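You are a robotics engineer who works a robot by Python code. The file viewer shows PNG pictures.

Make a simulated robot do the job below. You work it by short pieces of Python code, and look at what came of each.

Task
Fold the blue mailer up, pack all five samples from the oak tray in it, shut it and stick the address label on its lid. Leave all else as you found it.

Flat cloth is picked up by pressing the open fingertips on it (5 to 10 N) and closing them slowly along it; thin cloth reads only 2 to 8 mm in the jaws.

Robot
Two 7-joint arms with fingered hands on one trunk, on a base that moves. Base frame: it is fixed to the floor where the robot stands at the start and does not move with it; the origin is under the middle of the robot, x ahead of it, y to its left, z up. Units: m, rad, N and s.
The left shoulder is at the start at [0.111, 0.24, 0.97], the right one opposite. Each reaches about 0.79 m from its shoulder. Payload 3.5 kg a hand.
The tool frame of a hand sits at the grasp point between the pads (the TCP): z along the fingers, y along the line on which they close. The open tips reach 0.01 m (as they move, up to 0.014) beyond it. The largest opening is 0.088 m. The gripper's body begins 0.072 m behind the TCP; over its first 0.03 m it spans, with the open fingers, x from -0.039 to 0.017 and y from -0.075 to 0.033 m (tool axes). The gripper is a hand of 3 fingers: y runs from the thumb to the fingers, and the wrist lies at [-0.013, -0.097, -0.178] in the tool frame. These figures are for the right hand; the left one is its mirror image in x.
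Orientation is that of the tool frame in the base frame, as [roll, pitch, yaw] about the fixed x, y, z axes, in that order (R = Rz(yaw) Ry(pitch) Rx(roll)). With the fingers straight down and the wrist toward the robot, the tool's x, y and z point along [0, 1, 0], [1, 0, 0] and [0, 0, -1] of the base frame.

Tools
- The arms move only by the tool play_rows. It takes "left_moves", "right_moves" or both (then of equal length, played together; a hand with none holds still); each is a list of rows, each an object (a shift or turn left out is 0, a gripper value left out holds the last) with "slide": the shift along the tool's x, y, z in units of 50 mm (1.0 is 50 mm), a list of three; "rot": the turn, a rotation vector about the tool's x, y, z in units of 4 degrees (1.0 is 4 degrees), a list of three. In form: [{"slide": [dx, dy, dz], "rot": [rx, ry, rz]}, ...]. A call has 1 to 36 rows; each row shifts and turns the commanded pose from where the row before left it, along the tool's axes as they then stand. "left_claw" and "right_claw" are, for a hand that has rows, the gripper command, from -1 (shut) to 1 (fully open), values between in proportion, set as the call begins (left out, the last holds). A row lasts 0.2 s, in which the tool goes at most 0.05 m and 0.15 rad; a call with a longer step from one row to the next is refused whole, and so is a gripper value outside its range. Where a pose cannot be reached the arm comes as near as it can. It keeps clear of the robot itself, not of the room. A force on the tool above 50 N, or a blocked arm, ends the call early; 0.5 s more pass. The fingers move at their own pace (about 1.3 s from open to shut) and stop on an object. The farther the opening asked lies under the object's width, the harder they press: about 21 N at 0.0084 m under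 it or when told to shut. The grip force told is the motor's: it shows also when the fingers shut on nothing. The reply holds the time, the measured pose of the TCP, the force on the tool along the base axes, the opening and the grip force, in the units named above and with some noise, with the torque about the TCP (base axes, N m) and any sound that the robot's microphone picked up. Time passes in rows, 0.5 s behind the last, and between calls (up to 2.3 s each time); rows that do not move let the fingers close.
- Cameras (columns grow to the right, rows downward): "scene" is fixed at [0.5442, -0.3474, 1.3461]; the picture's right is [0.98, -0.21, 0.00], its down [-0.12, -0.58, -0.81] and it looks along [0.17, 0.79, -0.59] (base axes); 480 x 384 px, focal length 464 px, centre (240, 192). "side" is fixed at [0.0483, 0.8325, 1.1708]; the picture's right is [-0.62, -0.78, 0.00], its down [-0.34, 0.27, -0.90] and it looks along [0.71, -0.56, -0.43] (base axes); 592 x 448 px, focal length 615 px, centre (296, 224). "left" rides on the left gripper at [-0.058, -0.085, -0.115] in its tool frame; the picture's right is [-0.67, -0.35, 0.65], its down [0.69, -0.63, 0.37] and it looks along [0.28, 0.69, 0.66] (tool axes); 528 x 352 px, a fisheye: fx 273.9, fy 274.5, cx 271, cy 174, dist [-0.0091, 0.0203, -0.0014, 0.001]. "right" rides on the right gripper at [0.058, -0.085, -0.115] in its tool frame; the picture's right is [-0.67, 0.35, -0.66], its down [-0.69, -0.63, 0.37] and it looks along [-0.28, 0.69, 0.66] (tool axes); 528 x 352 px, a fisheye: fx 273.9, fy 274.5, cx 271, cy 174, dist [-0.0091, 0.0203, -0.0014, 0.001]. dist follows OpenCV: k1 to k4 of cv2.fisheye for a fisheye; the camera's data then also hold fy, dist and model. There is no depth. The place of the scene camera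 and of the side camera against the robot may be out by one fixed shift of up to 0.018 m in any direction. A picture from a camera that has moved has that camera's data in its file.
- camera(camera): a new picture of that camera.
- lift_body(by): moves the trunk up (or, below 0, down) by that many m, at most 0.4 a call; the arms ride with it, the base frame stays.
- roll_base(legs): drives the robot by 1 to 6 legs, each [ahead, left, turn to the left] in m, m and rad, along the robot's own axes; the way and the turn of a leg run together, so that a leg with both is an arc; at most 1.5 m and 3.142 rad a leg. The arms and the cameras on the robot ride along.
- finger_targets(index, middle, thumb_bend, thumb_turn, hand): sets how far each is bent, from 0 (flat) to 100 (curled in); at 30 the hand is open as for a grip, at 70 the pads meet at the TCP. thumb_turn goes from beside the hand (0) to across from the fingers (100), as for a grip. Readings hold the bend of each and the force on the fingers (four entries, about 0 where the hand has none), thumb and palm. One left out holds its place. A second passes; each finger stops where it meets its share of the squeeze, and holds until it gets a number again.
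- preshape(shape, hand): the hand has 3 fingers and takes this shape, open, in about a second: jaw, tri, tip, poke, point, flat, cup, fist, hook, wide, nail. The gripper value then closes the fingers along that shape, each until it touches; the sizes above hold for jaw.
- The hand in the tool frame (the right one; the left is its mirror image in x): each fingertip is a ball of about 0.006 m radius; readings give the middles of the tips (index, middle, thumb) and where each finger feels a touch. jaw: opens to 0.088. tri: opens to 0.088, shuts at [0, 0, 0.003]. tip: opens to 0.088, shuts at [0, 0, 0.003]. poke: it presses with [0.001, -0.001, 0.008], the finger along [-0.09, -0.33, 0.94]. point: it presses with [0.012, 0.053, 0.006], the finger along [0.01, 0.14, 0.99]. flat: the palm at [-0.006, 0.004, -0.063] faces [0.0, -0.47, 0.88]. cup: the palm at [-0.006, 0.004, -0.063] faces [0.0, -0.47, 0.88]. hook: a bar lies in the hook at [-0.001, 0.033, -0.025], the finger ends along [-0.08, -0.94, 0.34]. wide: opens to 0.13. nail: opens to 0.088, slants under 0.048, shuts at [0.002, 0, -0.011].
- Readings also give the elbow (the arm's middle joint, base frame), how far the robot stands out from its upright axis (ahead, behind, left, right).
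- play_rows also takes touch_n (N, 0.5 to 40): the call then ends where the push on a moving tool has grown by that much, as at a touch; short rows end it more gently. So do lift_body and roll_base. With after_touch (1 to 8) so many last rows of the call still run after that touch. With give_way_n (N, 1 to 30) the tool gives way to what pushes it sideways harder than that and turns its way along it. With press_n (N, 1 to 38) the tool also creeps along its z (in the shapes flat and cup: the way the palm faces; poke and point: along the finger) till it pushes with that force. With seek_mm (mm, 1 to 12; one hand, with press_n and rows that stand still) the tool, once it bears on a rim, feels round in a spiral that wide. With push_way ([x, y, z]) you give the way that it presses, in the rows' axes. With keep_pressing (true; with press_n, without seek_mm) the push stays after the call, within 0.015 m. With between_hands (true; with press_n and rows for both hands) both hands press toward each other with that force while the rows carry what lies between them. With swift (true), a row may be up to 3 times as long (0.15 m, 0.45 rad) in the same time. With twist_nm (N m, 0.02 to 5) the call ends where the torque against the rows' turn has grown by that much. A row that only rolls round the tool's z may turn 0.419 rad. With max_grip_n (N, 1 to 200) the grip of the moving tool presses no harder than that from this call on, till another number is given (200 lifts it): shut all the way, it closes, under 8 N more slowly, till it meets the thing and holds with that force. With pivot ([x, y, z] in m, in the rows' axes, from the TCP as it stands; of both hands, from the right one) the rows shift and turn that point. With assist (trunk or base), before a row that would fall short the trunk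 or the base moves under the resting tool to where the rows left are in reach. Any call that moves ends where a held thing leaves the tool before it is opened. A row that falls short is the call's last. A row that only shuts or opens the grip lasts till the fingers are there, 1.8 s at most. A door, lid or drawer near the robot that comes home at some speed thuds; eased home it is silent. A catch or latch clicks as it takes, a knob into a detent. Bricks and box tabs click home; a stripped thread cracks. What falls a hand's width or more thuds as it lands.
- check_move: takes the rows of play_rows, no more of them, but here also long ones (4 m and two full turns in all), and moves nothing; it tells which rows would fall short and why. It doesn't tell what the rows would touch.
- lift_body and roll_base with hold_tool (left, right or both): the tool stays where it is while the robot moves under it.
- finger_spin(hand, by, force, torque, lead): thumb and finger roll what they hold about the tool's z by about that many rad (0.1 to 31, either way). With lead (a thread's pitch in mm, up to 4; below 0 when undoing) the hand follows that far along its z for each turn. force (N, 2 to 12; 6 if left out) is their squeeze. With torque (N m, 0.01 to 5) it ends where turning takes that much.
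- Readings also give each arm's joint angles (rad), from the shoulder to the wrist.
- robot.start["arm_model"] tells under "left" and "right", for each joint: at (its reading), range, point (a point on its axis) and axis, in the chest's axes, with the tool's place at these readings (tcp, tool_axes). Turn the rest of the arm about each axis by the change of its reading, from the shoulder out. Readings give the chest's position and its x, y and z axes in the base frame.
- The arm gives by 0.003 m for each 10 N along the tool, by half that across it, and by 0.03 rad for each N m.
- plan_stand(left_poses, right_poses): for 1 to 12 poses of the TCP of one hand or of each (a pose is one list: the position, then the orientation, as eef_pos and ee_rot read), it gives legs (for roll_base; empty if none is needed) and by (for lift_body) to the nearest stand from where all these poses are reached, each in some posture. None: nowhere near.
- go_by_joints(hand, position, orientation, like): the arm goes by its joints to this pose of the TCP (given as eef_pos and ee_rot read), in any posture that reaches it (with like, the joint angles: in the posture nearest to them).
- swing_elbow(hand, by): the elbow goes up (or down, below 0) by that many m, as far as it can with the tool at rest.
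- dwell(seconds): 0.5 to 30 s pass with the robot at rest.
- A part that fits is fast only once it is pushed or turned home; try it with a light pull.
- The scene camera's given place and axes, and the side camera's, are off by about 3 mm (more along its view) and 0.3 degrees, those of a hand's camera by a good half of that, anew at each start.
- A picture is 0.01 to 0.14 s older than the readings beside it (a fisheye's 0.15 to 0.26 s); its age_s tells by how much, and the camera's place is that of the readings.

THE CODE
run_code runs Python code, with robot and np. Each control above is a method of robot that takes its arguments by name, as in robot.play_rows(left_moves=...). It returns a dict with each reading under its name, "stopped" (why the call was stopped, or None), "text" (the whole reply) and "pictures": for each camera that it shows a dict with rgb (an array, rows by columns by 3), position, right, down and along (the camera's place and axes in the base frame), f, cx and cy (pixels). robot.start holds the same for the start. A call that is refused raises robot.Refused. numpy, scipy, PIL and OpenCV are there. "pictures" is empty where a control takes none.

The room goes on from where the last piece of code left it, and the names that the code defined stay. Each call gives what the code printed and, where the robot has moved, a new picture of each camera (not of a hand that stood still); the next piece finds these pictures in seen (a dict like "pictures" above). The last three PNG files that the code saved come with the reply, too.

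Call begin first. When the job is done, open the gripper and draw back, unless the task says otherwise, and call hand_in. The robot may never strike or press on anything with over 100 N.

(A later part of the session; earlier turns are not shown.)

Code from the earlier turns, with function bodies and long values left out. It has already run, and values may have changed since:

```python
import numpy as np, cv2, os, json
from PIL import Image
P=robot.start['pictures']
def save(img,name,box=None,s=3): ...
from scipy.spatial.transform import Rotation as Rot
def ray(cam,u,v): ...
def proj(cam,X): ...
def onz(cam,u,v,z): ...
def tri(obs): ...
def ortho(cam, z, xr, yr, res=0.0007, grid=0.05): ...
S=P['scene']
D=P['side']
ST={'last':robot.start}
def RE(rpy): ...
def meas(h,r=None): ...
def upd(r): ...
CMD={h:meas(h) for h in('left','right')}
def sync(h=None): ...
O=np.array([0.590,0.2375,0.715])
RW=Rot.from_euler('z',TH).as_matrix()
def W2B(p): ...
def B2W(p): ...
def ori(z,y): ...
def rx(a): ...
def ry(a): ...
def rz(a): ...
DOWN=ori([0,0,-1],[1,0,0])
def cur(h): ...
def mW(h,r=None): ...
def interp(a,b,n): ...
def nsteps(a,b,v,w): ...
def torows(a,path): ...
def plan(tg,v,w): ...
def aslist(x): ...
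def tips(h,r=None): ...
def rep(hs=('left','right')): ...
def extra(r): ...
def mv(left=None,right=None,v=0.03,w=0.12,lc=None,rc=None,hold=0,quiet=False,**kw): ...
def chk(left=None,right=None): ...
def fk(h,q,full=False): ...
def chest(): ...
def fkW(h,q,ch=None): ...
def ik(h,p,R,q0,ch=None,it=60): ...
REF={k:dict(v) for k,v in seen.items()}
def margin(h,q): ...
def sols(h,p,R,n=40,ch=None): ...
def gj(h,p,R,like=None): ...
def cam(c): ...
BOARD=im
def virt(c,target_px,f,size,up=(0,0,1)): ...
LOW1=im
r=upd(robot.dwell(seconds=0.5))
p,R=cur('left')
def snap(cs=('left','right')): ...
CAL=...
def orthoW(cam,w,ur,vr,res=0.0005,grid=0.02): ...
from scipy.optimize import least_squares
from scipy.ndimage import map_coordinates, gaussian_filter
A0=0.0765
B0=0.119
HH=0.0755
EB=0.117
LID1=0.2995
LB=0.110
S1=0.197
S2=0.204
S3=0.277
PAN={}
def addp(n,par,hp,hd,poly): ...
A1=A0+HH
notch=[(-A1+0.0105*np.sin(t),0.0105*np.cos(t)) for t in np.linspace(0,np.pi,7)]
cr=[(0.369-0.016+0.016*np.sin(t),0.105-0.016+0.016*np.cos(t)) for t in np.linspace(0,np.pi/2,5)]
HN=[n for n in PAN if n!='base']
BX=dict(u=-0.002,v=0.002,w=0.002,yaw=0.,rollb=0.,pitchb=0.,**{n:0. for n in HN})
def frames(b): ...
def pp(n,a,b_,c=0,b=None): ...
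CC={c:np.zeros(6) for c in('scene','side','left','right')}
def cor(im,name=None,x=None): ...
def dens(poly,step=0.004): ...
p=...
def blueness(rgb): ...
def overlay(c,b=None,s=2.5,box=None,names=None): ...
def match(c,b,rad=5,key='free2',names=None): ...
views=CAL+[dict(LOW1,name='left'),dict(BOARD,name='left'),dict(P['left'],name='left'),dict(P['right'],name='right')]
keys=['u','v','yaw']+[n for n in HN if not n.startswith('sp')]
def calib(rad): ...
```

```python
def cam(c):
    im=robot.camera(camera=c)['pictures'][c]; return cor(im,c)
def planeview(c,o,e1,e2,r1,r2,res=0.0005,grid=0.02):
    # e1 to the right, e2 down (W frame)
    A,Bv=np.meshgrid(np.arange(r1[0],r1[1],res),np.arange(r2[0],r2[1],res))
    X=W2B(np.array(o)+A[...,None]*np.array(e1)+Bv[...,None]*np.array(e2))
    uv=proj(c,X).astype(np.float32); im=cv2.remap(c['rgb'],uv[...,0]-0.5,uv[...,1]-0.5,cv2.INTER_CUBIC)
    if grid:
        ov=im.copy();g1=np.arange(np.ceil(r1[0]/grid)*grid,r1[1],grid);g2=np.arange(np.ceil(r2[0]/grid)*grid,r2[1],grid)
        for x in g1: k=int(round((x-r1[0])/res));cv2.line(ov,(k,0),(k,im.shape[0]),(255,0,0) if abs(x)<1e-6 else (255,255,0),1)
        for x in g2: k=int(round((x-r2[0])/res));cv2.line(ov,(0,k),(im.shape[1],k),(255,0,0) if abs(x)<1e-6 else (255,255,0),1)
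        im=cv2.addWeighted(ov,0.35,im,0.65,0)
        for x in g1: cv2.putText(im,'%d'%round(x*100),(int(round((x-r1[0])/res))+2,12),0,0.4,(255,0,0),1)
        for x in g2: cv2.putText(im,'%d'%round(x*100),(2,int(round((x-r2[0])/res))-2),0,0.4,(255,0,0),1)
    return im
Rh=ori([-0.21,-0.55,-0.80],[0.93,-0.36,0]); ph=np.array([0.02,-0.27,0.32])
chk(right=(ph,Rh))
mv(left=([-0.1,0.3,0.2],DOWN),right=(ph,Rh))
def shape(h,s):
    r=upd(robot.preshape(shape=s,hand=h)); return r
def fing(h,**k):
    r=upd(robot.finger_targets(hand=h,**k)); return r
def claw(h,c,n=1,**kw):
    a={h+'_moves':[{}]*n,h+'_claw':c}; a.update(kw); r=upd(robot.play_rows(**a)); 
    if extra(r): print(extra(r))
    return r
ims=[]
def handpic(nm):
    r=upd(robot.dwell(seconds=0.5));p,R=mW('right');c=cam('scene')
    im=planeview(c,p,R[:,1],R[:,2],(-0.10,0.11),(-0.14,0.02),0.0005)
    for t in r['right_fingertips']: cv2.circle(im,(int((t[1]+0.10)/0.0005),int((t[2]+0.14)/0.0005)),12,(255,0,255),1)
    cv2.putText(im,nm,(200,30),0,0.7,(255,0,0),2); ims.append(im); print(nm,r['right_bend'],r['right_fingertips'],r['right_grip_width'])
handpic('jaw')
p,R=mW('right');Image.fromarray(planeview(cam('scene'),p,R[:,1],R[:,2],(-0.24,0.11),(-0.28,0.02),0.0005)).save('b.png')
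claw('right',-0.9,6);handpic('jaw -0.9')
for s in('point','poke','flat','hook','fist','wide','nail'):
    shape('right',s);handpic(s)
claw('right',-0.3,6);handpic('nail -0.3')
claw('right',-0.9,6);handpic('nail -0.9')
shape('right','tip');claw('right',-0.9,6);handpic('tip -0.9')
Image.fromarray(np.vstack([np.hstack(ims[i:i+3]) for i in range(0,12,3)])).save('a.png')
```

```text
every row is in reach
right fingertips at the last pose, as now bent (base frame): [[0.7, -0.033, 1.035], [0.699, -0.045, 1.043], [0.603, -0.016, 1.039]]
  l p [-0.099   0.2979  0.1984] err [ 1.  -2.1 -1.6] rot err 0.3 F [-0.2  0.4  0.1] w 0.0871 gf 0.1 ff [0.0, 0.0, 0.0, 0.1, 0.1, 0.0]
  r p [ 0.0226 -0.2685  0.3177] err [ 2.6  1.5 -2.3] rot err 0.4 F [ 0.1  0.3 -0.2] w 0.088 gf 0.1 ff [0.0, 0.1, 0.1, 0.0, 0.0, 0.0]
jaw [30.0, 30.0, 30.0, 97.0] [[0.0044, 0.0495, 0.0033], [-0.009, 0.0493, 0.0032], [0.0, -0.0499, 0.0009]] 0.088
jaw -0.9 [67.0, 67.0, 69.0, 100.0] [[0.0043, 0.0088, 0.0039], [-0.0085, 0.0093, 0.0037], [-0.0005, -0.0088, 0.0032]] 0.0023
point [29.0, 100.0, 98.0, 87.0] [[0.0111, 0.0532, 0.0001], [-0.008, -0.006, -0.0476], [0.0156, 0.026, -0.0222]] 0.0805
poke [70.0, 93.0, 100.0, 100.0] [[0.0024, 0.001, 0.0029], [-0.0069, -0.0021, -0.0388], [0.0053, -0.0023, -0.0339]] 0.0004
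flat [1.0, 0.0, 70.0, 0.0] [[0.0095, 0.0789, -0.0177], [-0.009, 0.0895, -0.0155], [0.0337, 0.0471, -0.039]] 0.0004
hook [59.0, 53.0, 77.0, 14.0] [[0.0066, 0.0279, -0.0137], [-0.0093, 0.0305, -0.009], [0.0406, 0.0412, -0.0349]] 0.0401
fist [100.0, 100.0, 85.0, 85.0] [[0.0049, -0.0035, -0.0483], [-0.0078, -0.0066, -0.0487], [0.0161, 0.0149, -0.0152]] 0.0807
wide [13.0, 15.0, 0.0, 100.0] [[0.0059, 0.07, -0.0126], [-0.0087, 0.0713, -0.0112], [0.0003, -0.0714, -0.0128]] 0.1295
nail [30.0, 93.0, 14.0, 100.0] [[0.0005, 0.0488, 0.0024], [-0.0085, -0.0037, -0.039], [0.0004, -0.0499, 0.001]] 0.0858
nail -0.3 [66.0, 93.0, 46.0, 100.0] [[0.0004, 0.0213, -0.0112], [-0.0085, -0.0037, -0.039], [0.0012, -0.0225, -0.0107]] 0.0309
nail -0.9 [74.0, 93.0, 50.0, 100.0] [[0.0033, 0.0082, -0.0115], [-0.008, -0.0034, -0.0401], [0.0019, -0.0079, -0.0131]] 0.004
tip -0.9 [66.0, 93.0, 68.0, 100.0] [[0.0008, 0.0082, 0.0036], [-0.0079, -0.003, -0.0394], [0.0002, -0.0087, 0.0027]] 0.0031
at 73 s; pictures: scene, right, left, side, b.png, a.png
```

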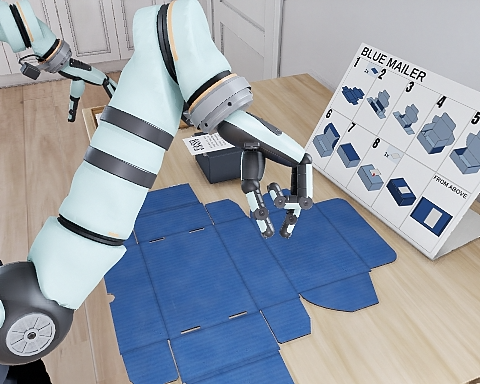

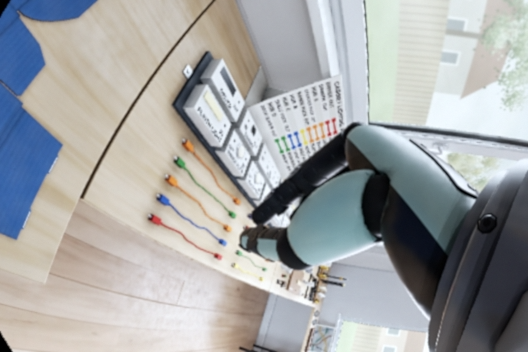

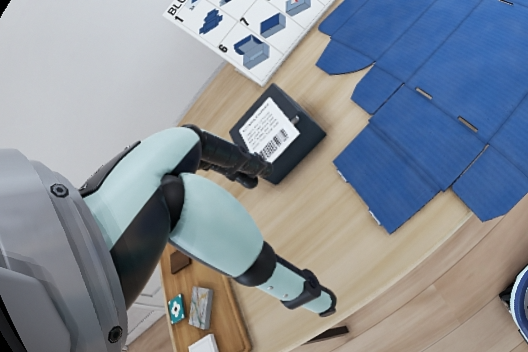

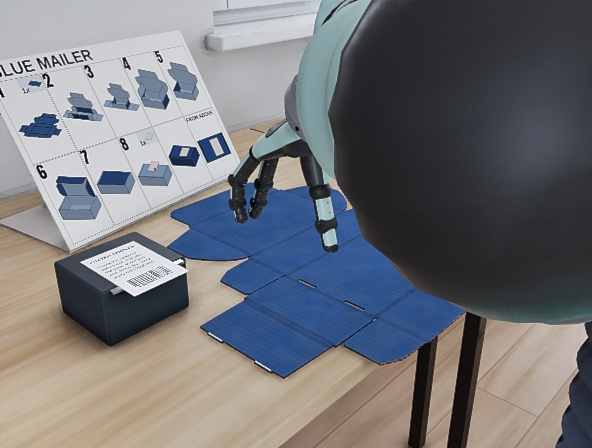

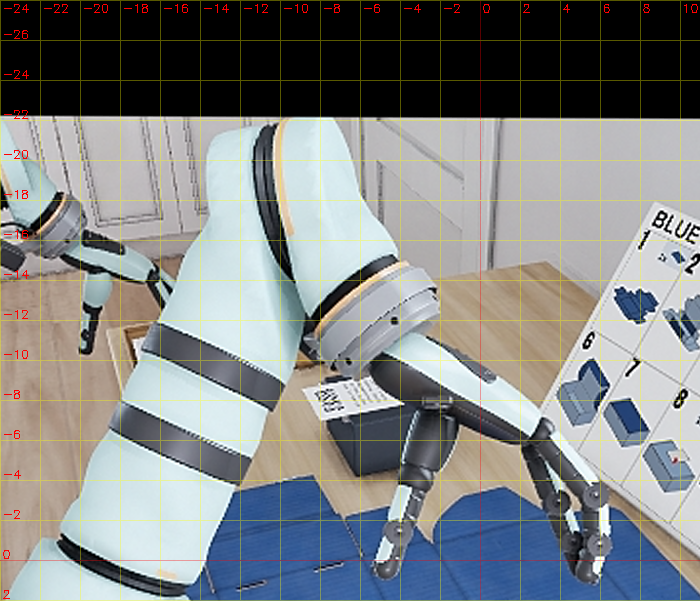

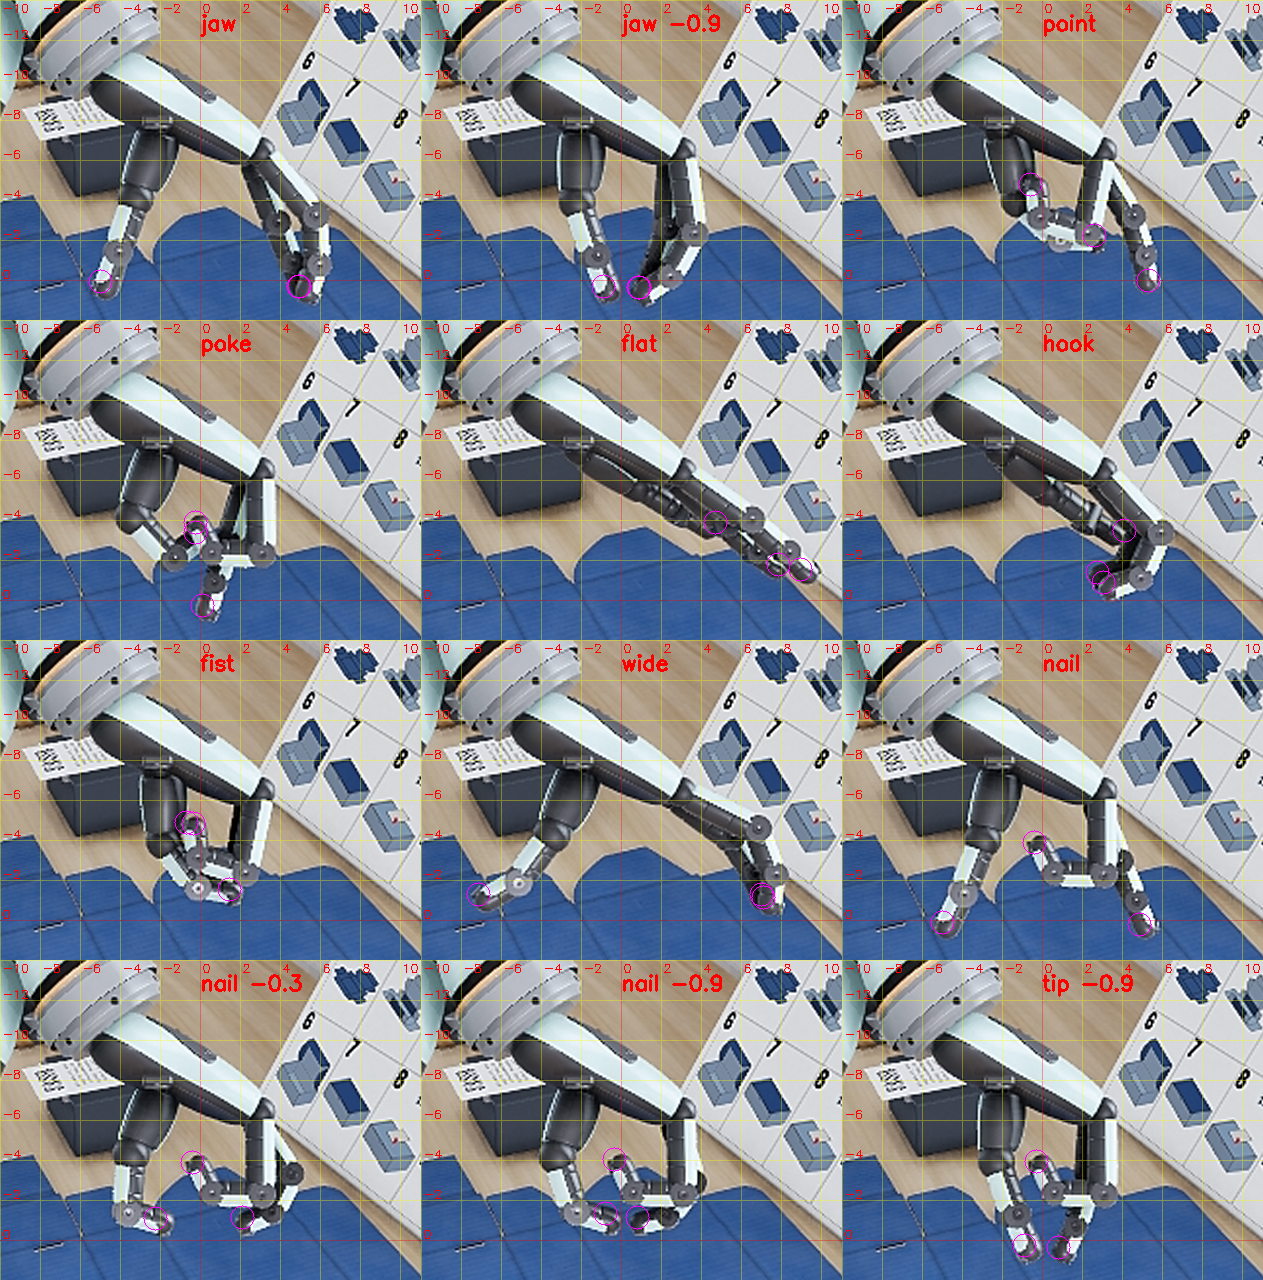

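```python
def chain(x,pts,rs): return [(np.array([x if np.isscalar(x) else x[i],*pts[i]])/100,np.array([x if np.isscalar(x) else x[i+1],*pts[i+1]])/100,rs[i]/100,rs[i+1]/100) for i in range(len(pts)-1)]
TR=[1.3,1.15,0.7,0.6];FR=[0.8,0.7,0.65,0.6]
SH={'jaw':dict(t=(0,[(-2.3,-7.3),(-3,-4.3),(-4.2,-1.5),(-5,.1)]),i=([1.1,.8,.6,.45],[(2.4,-5.8),(3.8,-2.9),(4.5,-1),(4.95,.33)]),m=(-.9,[(3.1,-6.5),(5.6,-3.2),(5.8,-.8),(4.93,.32)])),
'shut':dict(t=(0,[(-2.2,-7.3),(-2.2,-4),(-1.4,-1.2),(-.88,.3)]),i=([1.1,.8,.6,.45],[(2.4,-5.8),(2.2,-2.6),(1.5,-.8),(.88,.39)]),m=(-.9,[(3.1,-6.5),(3.5,-2.4),(2.3,-.3),(.93,.37)])),
'flat':dict(t=([0.5,2,3,3.4],[(-2.3,-7.3),(1,-5.5),(3.3,-4.2),(4.7,-3.9)]),i=(1,[(2.4,-5.8),(5.2,-4),(6.7,-2.6),(7.9,-1.8)]),m=(-.9,[(3.1,-6.5),(6.5,-4.2),(8.2,-2.5),(8.95,-1.55)])),
'point':dict(t=([0,.5,1.2,1.6],[(-2.3,-7.3),(-1.5,-4),(.8,-2),(2.6,-2.2)]),i=(1.1,[(2.4,-5.8),(4.5,-3.2),(4.9,-1.4),(5.3,0)]),m=(-.9,[(3.1,-6.5),(2.3,-2.5),(-.2,-3.1),(-.6,-4.8)])),
'poke':dict(t=(0.3,[(-2.3,-7.3),(-3.4,-4.2),(-1.3,-2.2),(-.2,-3.4)]),i=([1.1,.7,.4,.24],[(2.4,-5.8),(1.5,-2.6),(.6,-.9),(.1,.29)]),m=(-.8,[(3.1,-6.5),(3,-2.3),(.5,-2.3),(-.2,-3.9)])),
'wide':dict(t=(0,[(-2.3,-7.3),(-3.5,-4.2),(-5.2,-1.8),(-7.1,-1.3)]),i=([1.1,.9,.7,.6],[(2.4,-5.8),(5.4,-4.2),(6.5,-2.6),(7,-1.3)]),m=(-.9,[(3.1,-6.5),(6.7,-4.5),(7.5,-2.3),(7.1,-1.1)])),
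'nail':dict(t=(0,[(-2.3,-7.3),(-3.4,-4.3),(-3.6,-1.4),(-2.25,-1.07)]),i=([1.1,.6,.2,0],[(2.4,-5.8),(4.4,-3.3),(3.6,-1.3),(2.13,-1.12)]),m=(-.8,[(3.1,-6.5),(3,-2.3),(.5,-2.3),(-.37,-3.9)])),
'hook':dict(t=([0.5,2.3,3.5,4.06],[(-2.3,-7.3),(.7,-5.2),(2.8,-3.8),(4.1,-3.5)]),i=([1.1,.9,.8,.66],[(2.4,-5.8),(4.8,-3.5),(4.2,-1.5),(2.8,-1.37)]),m=(-.9,[(3.1,-6.5),(5.8,-3.3),(4.7,-1.1),(3.05,-.9)]))}
def spheres(h,sh):
    if not isinstance(sh,str):
        f=(sh+0.9)/1.9; d={k:(SH['jaw'][k][0],f*np.array(SH['jaw'][k][1])+(1-f)*np.array(SH['shut'][k][1])) for k in'tim'}
    else: d=SH[sh]
    parts={'thumb':chain(*d['t'],TR),'index':chain(*d['i'],FR),'middle':chain(*d['m'],FR),
      'palm':chain(.6,[(-4.5,-10),(2.2,-6.6)],[1.5,1.0])+chain(-1.2,[(-4.5,-10),(2.6,-6.9)],[1.5,1.0]),
      'cam':chain(6.0,[(-9,-12.2),(-9.1,-12.3)],[2.3,2.3]),'wrist':chain(-1.3,[(-6.5,-13.6),(-9.7,-17.8)],[3.6,5.0])}
    C=[];Rd=[];N=[]
    for n,cs in parts.items():
        for a,b,r1,r2 in cs:
            for t in np.linspace(0,1,max(2,int(np.linalg.norm(b-a)/0.004))): C.append(a+(b-a)*t);Rd.append(r1+(r2-r1)*t);N.append(n)
    for t in np.linspace(0,2*np.pi,24,endpoint=False):
        C.append(np.array([-.013,-.053,-.119])+0.028*(np.cos(t)*np.array([1,0,0])+np.sin(t)*np.array([0,.8,-.6])));Rd.append(0.011);N.append('ring')
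    C=np.array(C)
    if h=='left': C[:,0]*=-1
    return C,np.array(Rd),np.array(N)
def polydist(Q,poly):
    q=Q[:,None,:2];a=poly[None,:,:2];e=np.roll(poly[:,:2],-1,0)[None]-a
    t=np.clip(((q-a)*e).sum(-1)/(e*e).sum(-1),0,1);d=np.linalg.norm(q-a-t[...,None]*e,axis=-1).min(1)
    y0=a[...,1];y1=y0+e[...,1];cross=((y0>q[...,1])!=(y1>q[...,1]))&(q[...,0]<a[...,0]+(q[...,1]-y0)*e[...,0]/np.where(e[...,1]==0,1e-12,e[...,1]))
    d=np.where(cross.sum(1)%2==1,0,d)
    return np.hypot(d,Q[:,2])
def boxdist(X,lo,hi): return np.linalg.norm(np.maximum(np.maximum(np.array(lo)-X,X-np.array(hi)),0),axis=1)
OBS={'table':([-0.118,-0.35,-0.04],[0.6,0.76,0]),'printer':([0.09,0.25,0],[0.235,0.39,0.08])}
def clear(h,pose,sh,b=None,other=None,th=0.008):
    C,Rd,N=spheres(h,sh);X=np.array(pose[0])+C@pose[1].T;out={}
    for n,(R,t) in frames(b or BX).items():
        d=polydist((X-t)@R+[0,0,0.001],PAN[n]['poly'])-Rd-0.001;i=d.argmin()
        if d[i]<th: out[n]=(str(N[i]),round(float(d[i])*1000,1))
    for n,(lo,hi) in OBS.items():
        d=boxdist(X,lo,hi)-Rd;i=d.argmin()
        if d[i]<th: out[n]=(str(N[i]),round(float(d[i])*1000,1))
    if other is not None:
        C2,R2,N2=spheres('left' if h=='right' else 'right',other[1]);X2=np.array(other[0][0])+C2@other[0][1].T
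        d=np.linalg.norm(X[:,None]-X2[None],axis=-1)-Rd[:,None]-R2[None];i,j=np.unravel_index(d.argmin(),d.shape)
        if d[i,j]<0.03: out['other']=(str(N[i]),str(N2[j]),round(float(d[i,j])*1000,1))
    return out
def at(X,R,off): return (np.array(X,float)-R@np.array(off),R)
def mir(h,o): return np.array(o)*([-1,1,1] if h=='left' else [1,1,1])
FLAT=np.array([-0.009,0.0895,-0.0155])
def reach(h,poses,q=None):
    q=np.array(q if q is not None else ST['last'][h+'_joint angles'])
    for p,R in poses:
        q,e=ik(h,np.array(p,float),R,q); print('   ',np.round(q,2),'e %.4f'%e,'elbow',np.round(fkW(h,q)[2][3],2))
mv(right=[([-0.05,-0.27,0.25],DOWN)]); shape('right','flat')
Lh=([0.012,0.04,0.011],rz(-75)@DOWN)
Rf=rz(30)@ry(-12)@DOWN
path=[]
for a in range(0,131,10):
    b=dict(BX,front=a);X=pp('front',-A0-0.060,-0.04,-0.008,b);po=at(X,Rf,FLAT);path.append(po)
    print(a,X,clear('right',po,'flat',b,other=(Lh,1.0)),clear('left',Lh,1.0,b))
reach('right',path[::3]);reach('left',[Lh])
chk(left=[Lh]*7,right=[at([-0.2,-0.06,0.05],Rf,FLAT),at([-0.18,-0.06,-0.01],Rf,FLAT)]+path[::3])
```

```text
r p [-0.0499 -0.2695  0.2496] err [ 0.1  0.5 -0.4] rot err 0.2 F [ 1.   0.4 -0.8] w 0.0031 gf 0.0 ff [0.0, 0.1, 0.0, 0.0, 0.0, 0.0]
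0 [-0.1366 -0.0437 -0.006 ] {'front': ('middle', -6.8)} {'base': ('index', -0.3), 'table': ('index', 1.7)}
10 [-0.1371 -0.0437  0.0045] {'front': ('middle', -6.7)} {'base': ('index', -0.3), 'table': ('index', 1.7)}
20 [-0.1357 -0.0437  0.015 ] {'front': ('middle', -6.4)} {'base': ('index', -0.3), 'table': ('index', 1.7)}
30 [-0.1326 -0.0437  0.0251] {'front': ('middle', -3.8)} {'base': ('index', -0.3), 'table': ('index', 1.7)}
40 [-0.1277 -0.0436  0.0344] {'front': ('middle', -1.2)} {'base': ('index', -0.3), 'table': ('index', 1.7)}
50 [-0.1213 -0.0436  0.0428] {'front': ('middle', 0.0)} {'base': ('index', -0.3), 'table': ('index', 1.7)}
60 [-0.1135 -0.0436  0.05  ] {'front': ('middle', 0.0)} {'base': ('index', -0.3), 'table': ('index', 1.7)}
70 [-0.1047 -0.0435  0.0556] {'front': ('middle', 0.0)} {'base': ('index', -0.3), 'table': ('index', 1.7)}
80 [-0.0949 -0.0435  0.0597] {'front': ('middle', 0.0)} {'base': ('index', -0.3), 'table': ('index', 1.7)}
90 [-0.0846 -0.0434  0.062 ] {'front': ('middle', 0.0)} {'base': ('index', -0.3), 'table': ('index', 1.7)}
100 [-0.0741 -0.0433  0.0625] {'front': ('middle', 0.0)} {'base': ('index', -0.3), 'table': ('index', 1.7)}
110 [-0.0636 -0.0433  0.0611] {'front': ('middle', 0.0)} {'base': ('index', -0.3), 'table': ('index', 1.7)}
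120 [-0.0535 -0.0432  0.058 ] {'front': ('middle', -0.0)} {'base': ('index', -0.3), 'table': ('index', 1.7)}
130 [-0.0442 -0.0432  0.0531] {'front': ('middle', -0.0)} {'base': ('index', -0.3), 'table': ('index', 1.7)}
    [-0.33  0.26 -0.61  1.78  0.06 -0.53  0.23] e 0.0001 elbow [-0.55 -0.3   0.22]
    [-0.34  0.27 -0.61  1.9   0.11 -0.65  0.25] e 0.0000 elbow [-0.55 -0.3   0.22]
    [-0.3   0.28 -0.6   1.97  0.18 -0.77  0.27] e 0.0000 elbow [-0.54 -0.31  0.21]
    [-0.22  0.27 -0.58  1.96  0.25 -0.85  0.28] e 0.0000 elbow [-0.51 -0.31  0.21]
    [-0.12  0.26 -0.56  1.88  0.3  -0.85  0.29] e 0.0000 elbow [-0.48 -0.3   0.2 ]
    [ 0.92  0.42 -1.25  1.    1.81 -0.72 -0.7 ] e 0.0000 elbow [-0.2   0.3   0.32]
right hand would fall short: row 1, 2, 3 (row 1: the arm would meet the robot's body; short by 0.028 m and 0.035 rad; another posture of the arm reaches the last pose; with assist the robot looks for a place from which the rows are in reach)
left fingertips at the last pose, as now bent (base frame): [[0.611, 0.232, 0.726], [0.625, 0.236, 0.726], [0.576, 0.324, 0.729]]
right fingertips at the last pose, as now bent (base frame): [[0.524, 0.194, 0.778], [0.539, 0.184, 0.771], [0.475, 0.193, 0.79]]
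at 76 s; pictures: scene, right, side
```

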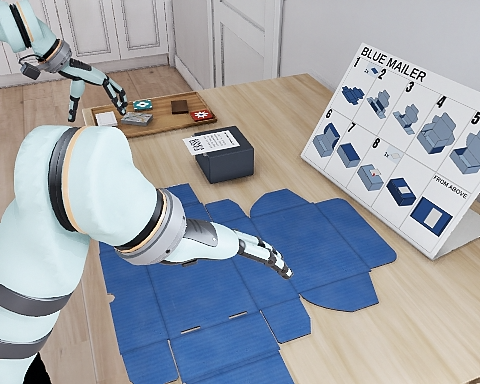

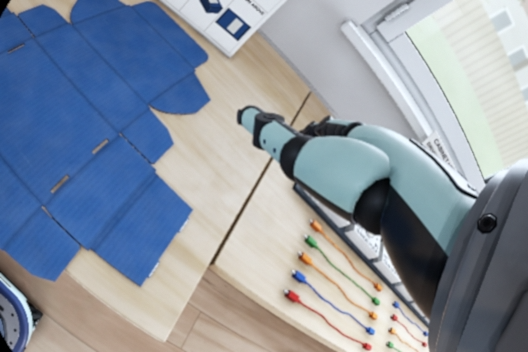

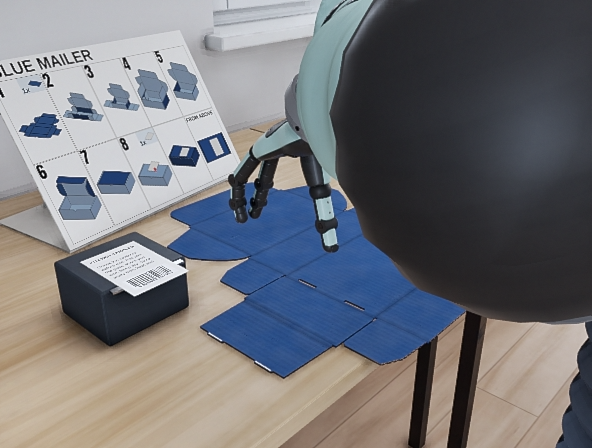

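```python
Rf=rz(45)@ry(-15)@DOWN
path=[]
for a in range(0,131,10):
    b=dict(BX,front=a);X=pp('front',-A0-0.066,-0.06,-0.008-0.005*max(0,1-a/40),b);po=at(X,Rf,FLAT);path.append(po)
    print(a,X,clear('right',po,'flat',b,other=(Lh,1.0)))
pre=[at([-0.17,-0.09,0.1],Rf,FLAT),at([-0.175,-0.09,-0.012],Rf,FLAT)]
r=chk(left=[Lh]*7,right=pre+path[::3])
if 'every row' in r['text']:
    mv(left=[(np.array(Lh[0])+[0,0,0.1],Lh[1]),(np.array(Lh[0])+[0,0,0.012],Lh[1])],right=pre)
    mv(left=(np.array(Lh[0])+[0,0,-0.006],Lh[1]),v=0.002,touch_n=4); print(tips('left'),tips('right'))
```

```text
0 [-0.1425 -0.0637 -0.011 ] {'front': ('middle', -5.2)}
10 [-0.1435 -0.0637  0.0019] {'front': ('middle', -4.1)}
20 [-0.1421 -0.0637  0.0147] {'front': ('middle', -2.7)}
30 [-0.1383 -0.0637  0.027 ] {'front': ('middle', -2.1)}
40 [-0.1322 -0.0637  0.0383] {'front': ('middle', -1.6)}
50 [-0.1251 -0.0636  0.0474] {'front': ('middle', 0.0)}
60 [-0.1164 -0.0636  0.0552] {'front': ('middle', 0.0)}
70 [-0.1066 -0.0635  0.0613] {'front': ('middle', 0.0)}
80 [-0.0958 -0.0635  0.0656] {'front': ('middle', -0.0)}
90 [-0.0845 -0.0634  0.068 ] {'front': ('middle', 0.0)}
100 [-0.0729 -0.0633  0.0684] {'front': ('middle', 0.0)}
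110 [-0.0614 -0.0633  0.0668] {'front': ('middle', -0.0)}
120 [-0.0504 -0.0632  0.0632] {'front': ('middle', -0.0)}
130 [-0.0402 -0.0632  0.0577] {'front': ('middle', -0.0)}
every row is in reach
left fingertips at the last pose, as now bent (base frame): [[0.611, 0.232, 0.726], [0.625, 0.236, 0.726], [0.576, 0.324, 0.729]]
right fingertips at the last pose, as now bent (base frame): [[0.529, 0.169, 0.783], [0.547, 0.164, 0.776], [0.482, 0.156, 0.792]]
  l p [0.0118 0.0371 0.0213] err [-0.2 -2.9 -1.7] rot err 0.3 F [-0.   0.5 -0.5] w 0.0871 gf 0.1 ff [0.0, 0.1, 0.1, 0.0, 0.0, 0.1]
  r p [-0.2394 -0.139  -0.051 ] err [ 0.3  3.  -0.9] rot err 0.4 F [-0.4  0.2 -0.1] w 0.0 gf 0.0 ff [0.0, 0.0, 0.0, 0.1, 0.0, 0.1]
  >> ["stopped in row 7 (left hand): the force on the tool changed by as much as was asked; the commanded pose now lies on the row's line, as far along as the tool got"]
  STOPPED: stopped in row 7 (left hand): the force on the tool changed by as much as was asked; the commanded pose now lies on the row's line, as far along as the tool got
  l p [0.0124 0.039  0.0131] err [ 0.4 -1.   8.1] rot err 0.5 F [-0.1  0.8  2.5] w 0.0872 gf 0.1 ff [0.0, 2.6, 0.1, 0.1, 0.1, 0.0]
[[ 0.0202 -0.0082  0.01  ]
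 [ 0.0349 -0.0058  0.0103]
 [-0.0008  0.0878  0.0116]] [[-0.1935 -0.0806 -0.0104]
 [-0.1755 -0.0873 -0.0124]
 [-0.238  -0.0906 -0.    ]]
at 82 s; pictures: scene, right, left, side
```

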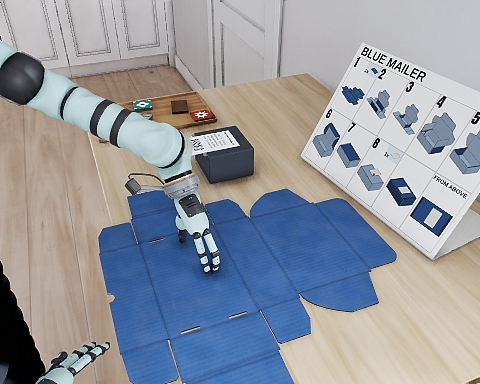

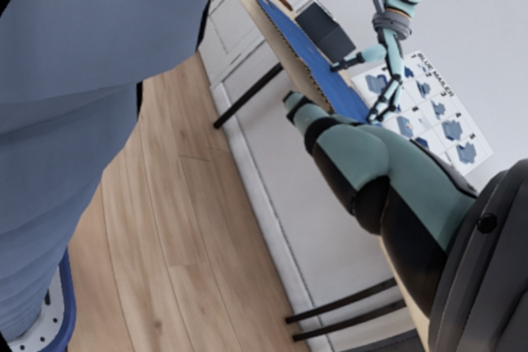

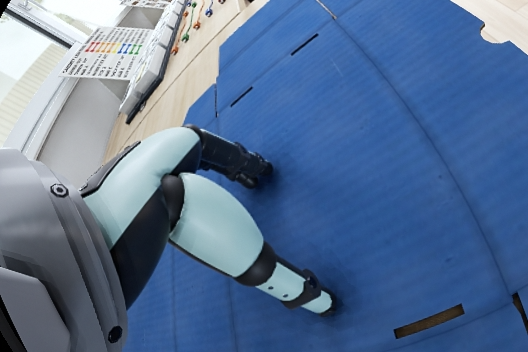

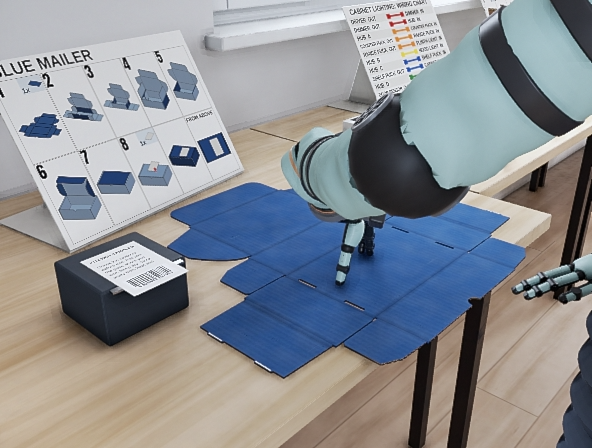

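```python
def mf(t=0.8):
    r=upd(robot.dwell(seconds=t)); return {h:np.round(np.array(r[h+'_mean force'])@RW,2) for h in('left','right')}
p,R=cur('left'); mv(left=(p+[0,0,-0.003],R),v=0.002); print(mf())
mv(right=[at([-0.1425,-0.0637,-0.02],Rf,FLAT)],v=0.01); print(mf())
for i in (0,1,2,4):
    mv(right=path[i],v=0.006,quiet=True); print(i,mf(),ST['last']['right_finger forces'],tips('right')[1])
```

```text
l p [0.013  0.0398 0.0125] err [0.6 0.7 2.4] rot err 0.5 F [-1.   1.8  5.3] w 0.0865 gf 0.1 ff [0.0, 6.0, 0.0, 0.1, 0.0, 0.1]
{'left': array([-0.65,  1.53,  6.64]), 'right': array([0.19, 0.09, 0.09])}
  >> ["right hand out of reach, approached as far as the arm can: row 3 (row 3: the arm would meet the robot's body; short by 0.008 m and 0.0 rad)"]
  r p [-0.2249 -0.1274 -0.0515] err [-17.7 -11.8   6.6] rot err 0.3 F [0.1 0.2 0.3] w 0.0 gf 0.1 ff [0.1, 0.1, 0.0, 0.0, 0.0, 0.0]
{'left': array([-1.54,  1.68,  6.91]), 'right': array([-0.02,  0.06,  0.12])}
0 {'left': array([-1.14,  1.53,  6.74]), 'right': array([-0.17, -0.16,  0.31])} [0.0, 0.3, 0.0, 0.1, 0.1, 0.0] [-0.161  -0.0757 -0.0045]
1 {'left': array([-0.46,  1.41,  6.7 ]), 'right': array([0.12, 0.13, 0.07])} [0.1, 0.0, 0.0, 0.1, 0.1, 0.1] [-0.1615 -0.0758  0.0101]
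2 {'left': array([-0.19,  1.31,  6.65]), 'right': array([ 0.13, -0.16,  0.18])} [0.1, 0.0, 0.0, 0.0, 0.0, 0.0] [-0.16   -0.0778  0.021 ]
4 {'left': array([-0.52,  1.49,  6.98]), 'right': array([ 0.21, -0.05,  0.2 ])} [0.0, 0.0, 0.0, 0.0, 0.0, 0.1] [-0.15   -0.0769  0.0449]
at 93 s; pictures: scene, right, side
```

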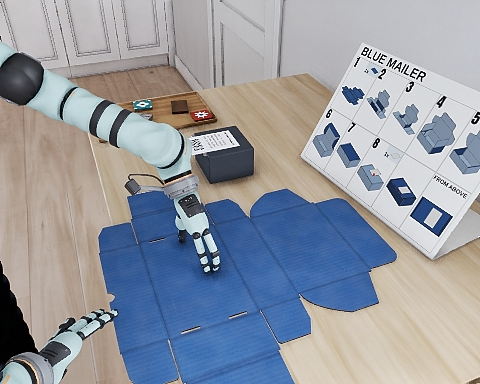

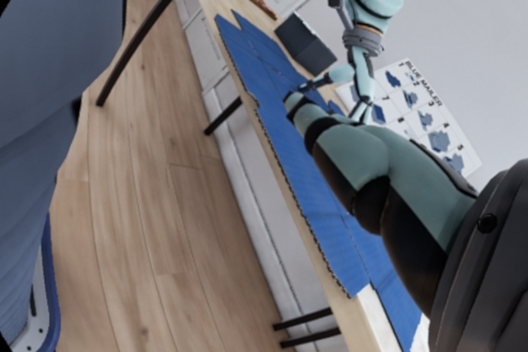

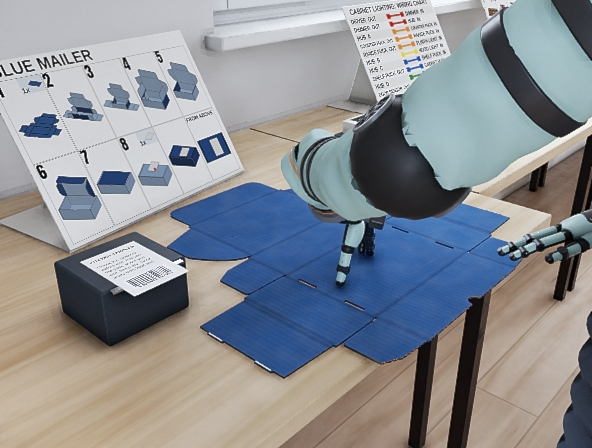

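```python
class Halt(Exception): pass
def mv(left=None,right=None,v=0.03,w=0.12,lc=None,rc=None,hold=0,quiet=False,**kw):
    tg={h:aslist(x) for h,x in(('left',left),('right',right)) if x is not None}
    paths=plan(tg,v,w)
    for h in paths: paths[h]+=[paths[h][-1]]*hold
    N=len(next(iter(paths.values())))
    for i in range(0,N,36):
        a=dict(kw)
        for h in paths: a[h+'_moves']=torows(cur(h),paths[h][i:i+36])
        if lc is not None: a['left_claw']=lc
        if rc is not None: a['right_claw']=rc
        r=upd(robot.play_rows(**a))
        for h in paths:
            p,R=paths[h][i:i+36][-1]; CMD[h]=(W2B(p),RW@R)
        ex=extra(r)
        if ex: print('  >>',[e[:230] for e in ex])
        if r['stopped']:
            if not quiet: rep(list(paths))
            for h in paths: sync(h)
            if 'touch_n' not in kw and 'twist_nm' not in kw: raise Halt(r['stopped'])
            return r
        if any('out of reach' in e or 'short by' in e for e in ex):
            rep(list(paths)); upd(robot.dwell(seconds=0.5))
            for h in paths: sync(h)
            raise Halt('out of reach')
    if not quiet: rep(list(paths))
    if 'press_n' in kw or 'give_way_n' in kw:
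        for h in paths: sync(h)
    return r
def fine(h,x,v=0.04,w=0.14):
    return plan({h:aslist(x)},v,w)[h]
def ok(left=None,right=None,pr=True):
    tg={h:aslist(x) for h,x in(('left',left),('right',right)) if x is not None}
    paths=plan(tg,0.03,0.13);N=len(next(iter(paths.values())))
    if N>36:
        n=max(len(x) for x in tg.values())
        if n<=36: paths=plan(tg,0.08,0.4);N=len(next(iter(paths.values())))
        if N>36:
            idx=np.linspace(0,N-1,36).astype(int);paths={h:[paths[h][i] for i in idx] for h in paths}
    r=robot.check_move(**{h+'_moves':torows(cur(h),paths[h]) for h in paths})
    t=[l for l in r['text'].split('\n') if 'fingertips' not in l]
    good='every row is in reach' in r['text']
    if pr and not good: print(t)
    return good
sync('right')
def frontpath(Rf,vv):
    return [at(pp('front',-A0-0.066,vv,-0.008-0.005*max(0,1-a/40),dict(BX,front=a)),Rf,FLAT) for a in range(0,131,10)]
for yaw,vv in[(45,-0.09),(60,-0.06),(60,-0.09),(70,-0.06),(30,-0.1)]:
    Rf=rz(yaw)@ry(-15)@DOWN;path=frontpath(Rf,vv)
    pre=[at([-0.175,vv-0.03,0.05],Rf,FLAT),at([-0.175,vv-0.03,-0.02],Rf,FLAT),at([-0.1425,vv,-0.02],Rf,FLAT)]
    print(yaw,vv,ok(right=pre+path),[clear('right',po,'flat') for po in pre[1:]])
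```

```text
45 -0.09 True [{}, {'front': ('middle', 0.7)}]
60 -0.06 True [{}, {'front': ('middle', -3.0)}]
60 -0.09 True [{}, {'front': ('middle', -2.9), 'feR': ('middle', 1.2)}]
70 -0.06 True [{}, {'front': ('middle', -6.7), 'feR': ('middle', 7.9)}]
["right hand would fall short: row 6, 7, 8 (row 6: the arm would meet the robot's body; short by 0.006 m and 0.0 rad; another posture of the arm reaches the last pose; with assist the robot looks for a place from which the rows are in reach)"]
30 -0.1 False [{}, {'front': ('middle', 2.4)}]
at 93 s; pictures: scene, side
```

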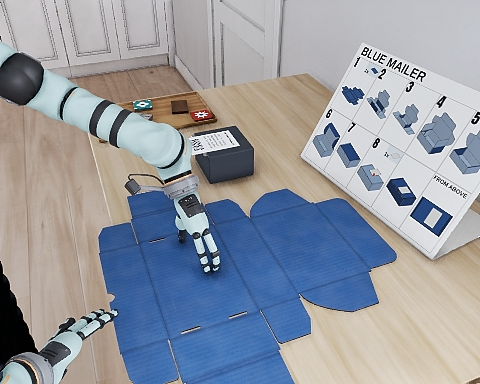

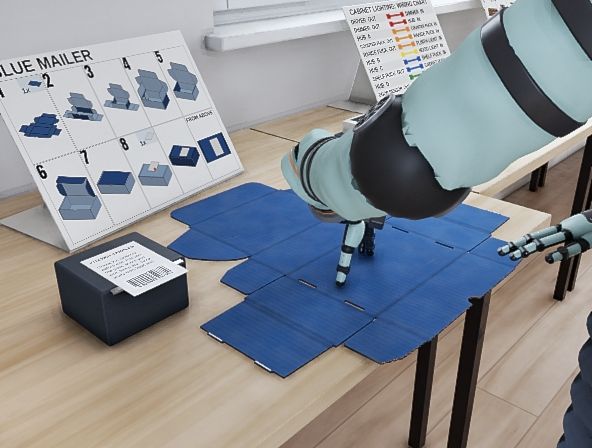

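```python
vv=-0.087;Rf=rz(47)@ry(-15)@DOWN;path=frontpath(Rf,vv)
pre=[at([-0.175,vv-0.03,0.05],Rf,FLAT),at([-0.175,vv-0.03,-0.021],Rf,FLAT),at([-0.1425,vv,-0.021],Rf,FLAT)]
assert ok(right=pre+path)
mv(right=pre[:2],v=0.015);mv(right=pre[2],v=0.008); print(mf(),tips('right')[1])
for i in (0,1,2,4):
    mv(right=path[i],v=0.006,quiet=True); print(i,mf(),ST['last']['right_finger forces'],tips('right')[1])
```

```text
r p [-0.2382 -0.1712 -0.0589] err [-0.4 -0.1  0.2] rot err 0.3 F [ 0.5  0.3 -0.3] w 0.0 gf 0.0 ff [0.1, 0.1, 0.1, 0.1, 0.0, 0.0]
  r p [-0.2053 -0.1416 -0.0593] err [ 0.  -0.5 -0.2] rot err 0.2 F [0.5 0.2 0.3] w 0.0 gf 0.1 ff [0.0, 0.1, 0.1, 0.0, 0.0, 0.0]
{'left': array([-0.45,  1.23,  6.65]), 'right': array([-0.08, -0.03,  0.03])} [-0.1423 -0.0879 -0.0206]
0 {'left': array([0.03, 0.57, 6.27]), 'right': array([-0.05,  0.25, -0.55])} [0.0, 0.7, 0.0, 0.0, 0.0, 0.1] [-0.1431 -0.0923 -0.011 ]
1 {'left': array([0.38, 0.81, 8.83]), 'right': array([-0.79,  0.83, -1.93])} [0.0, 1.9, 0.1, 0.0, 0.0, 0.0] [-0.1436 -0.0922  0.0026]
2 {'left': array([ 1.1 ,  1.47, 11.6 ]), 'right': array([-1.68, -1.14, -2.89])} [0.0, 3.3, 0.1, 0.0, 0.1, 0.1] [-0.1429 -0.0922  0.0129]
4 {'left': array([ 2.16, -0.1 , 13.78]), 'right': array([-1.78,  0.05, -4.22])} [0.0, 4.3, 0.0, 0.1, 0.0, 0.0] [-0.1313 -0.0933  0.0396]
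at 106 s; pictures: scene, right, left, side
```

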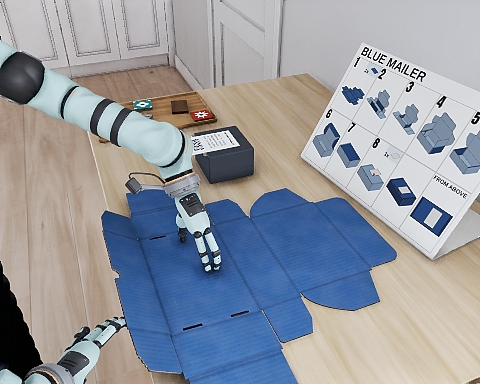

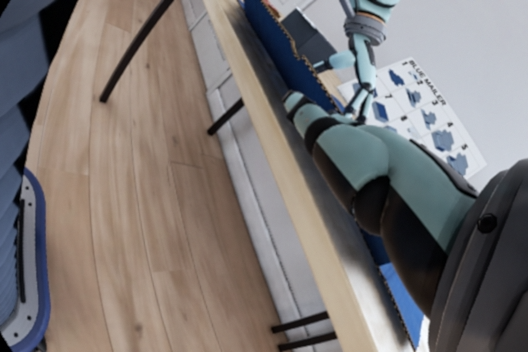

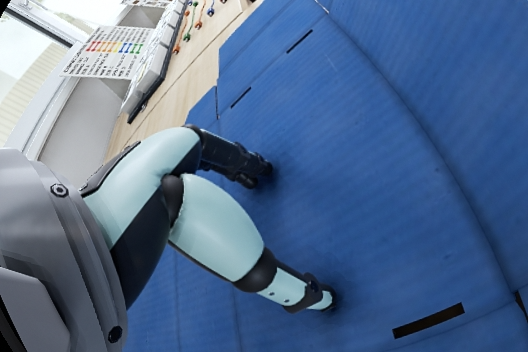

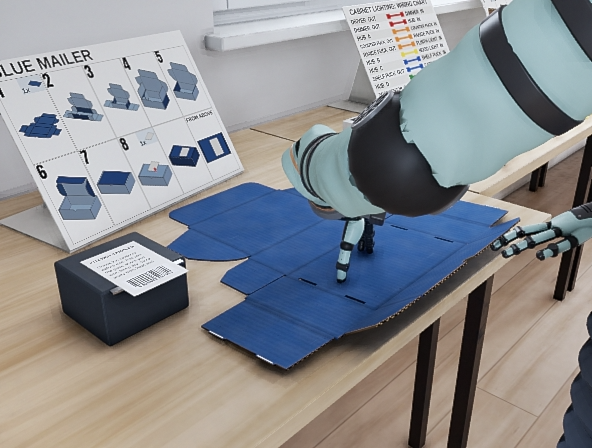

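```python
for i in (5,6,7,8,9):
    mv(right=path[i],v=0.006,quiet=True); print(i,mf(),ST['last']['right_finger forces'],tips('right')[1])
def fit(ims,keys,rads=(8,4,3),b=None,key='free2',pri=None,names=None):
    b=b or BX;b0=dict(b)
    for rad in rads:
        G=[]
        for c in ims:
            mm=match(c,b,rad,key,names);G.append({n:tuple(np.array([m[k] for m in mm if m[0]==n]) for k in(1,2,3)) for n in set(m[0] for m in mm)})
        def f(x):
            bb=dict(b);bb.update(zip(keys,x));T=frames(bb);res=[np.array([(x[i]-b0[k])/(0.01 if k in'uvw' else 8) for i,k in enumerate(keys)])]
            for c,g in zip(ims,G):
                for n,(X,uv,nn) in g.items():
                    R,t=T[n];res.append(((proj(c,W2B(X@R.T+t))-uv)*nn).sum(1))
            return np.concatenate(res)
        s=least_squares(f,[b[k] for k in keys],loss='cauchy',f_scale=1.0,x_scale=[0.001 if k in'uvw' else 1 for k in keys])
        b.update(zip(keys,map(float,s.x)))
    cnt={}
    for g in G:
        for n in g: cnt[n]=cnt.get(n,0)+len(g[n][0])
    print({k:round(b[k],4 if k in'uvw' else 1) for k in keys},'med res %.2f'%np.median(np.abs(s.fun)),cnt)
def look(cs=('scene','side'),keys=None,s=2.2,**kw):
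    ims=[cam(c) for c in cs]
    if keys: fit(ims,keys,**kw)
    for c,nm in zip(ims,'abc'):
        box={'scene':(40,60,440,384),'side':(100,60,592,420)}.get(c['name'])
        Image.fromarray(overlay(c,s=s,box=box)).save(nm+'.png')
    return ims
BX['front']=85
ims=look(keys=['u','v','w','yaw','pitchb','front','back'])
```

```text
5 {'left': array([ 3.28, -0.79, 10.9 ]), 'right': array([-3.16,  0.06, -2.74])} [0.1, 4.2, 0.0, 0.1, 0.0, 0.0] [-0.1249 -0.0937  0.046 ]
6 {'left': array([ 3.63, -1.04, 12.66]), 'right': array([-2.85, -1.33, -3.23])} [0.0, 4.6, 0.0, 0.0, 0.1, 0.2] [-0.1156 -0.0904  0.054 ]
7 {'left': array([ 3.19,  0.49, 11.28]), 'right': array([-3.51, -0.82, -2.64])} [0.1, 4.1, 0.0, 0.1, 0.1, 0.0] [-0.1058 -0.0882  0.0625]
8 {'left': array([3.16, 1.05, 9.76]), 'right': array([-3.19, -0.78, -2.19])} [0.0, 3.5, 0.0, 0.0, 0.0, 0.0] [-0.0959 -0.0896  0.0698]
9 {'left': array([ 3.3 , -0.33,  7.77]), 'right': array([-3.2 ,  0.53, -1.06])} [0.0, 3.9, 0.0, 0.1, 0.1, 0.1] [-0.0836 -0.088   0.0663]
{'u': 0.0026, 'v': -0.0052, 'w': 0.0037, 'yaw': 1.7, 'pitchb': 1.4, 'front': 84.5, 'back': 1.2} med res 0.21 {'beL': 52, 'tuck': 155, 'lid': 7, 'outR': 3, 'inR': 21, 'feL': 6, 'inL': 103, 'wingR': 54, 'beR': 27, 'back': 1, 'spL': 3, 'spR': 2, 'front': 6, 'wingL': 83, 'outL': 3, 'feR': 12}
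at 118 s; pictures: scene, right, left, side, a.png, b.png
```

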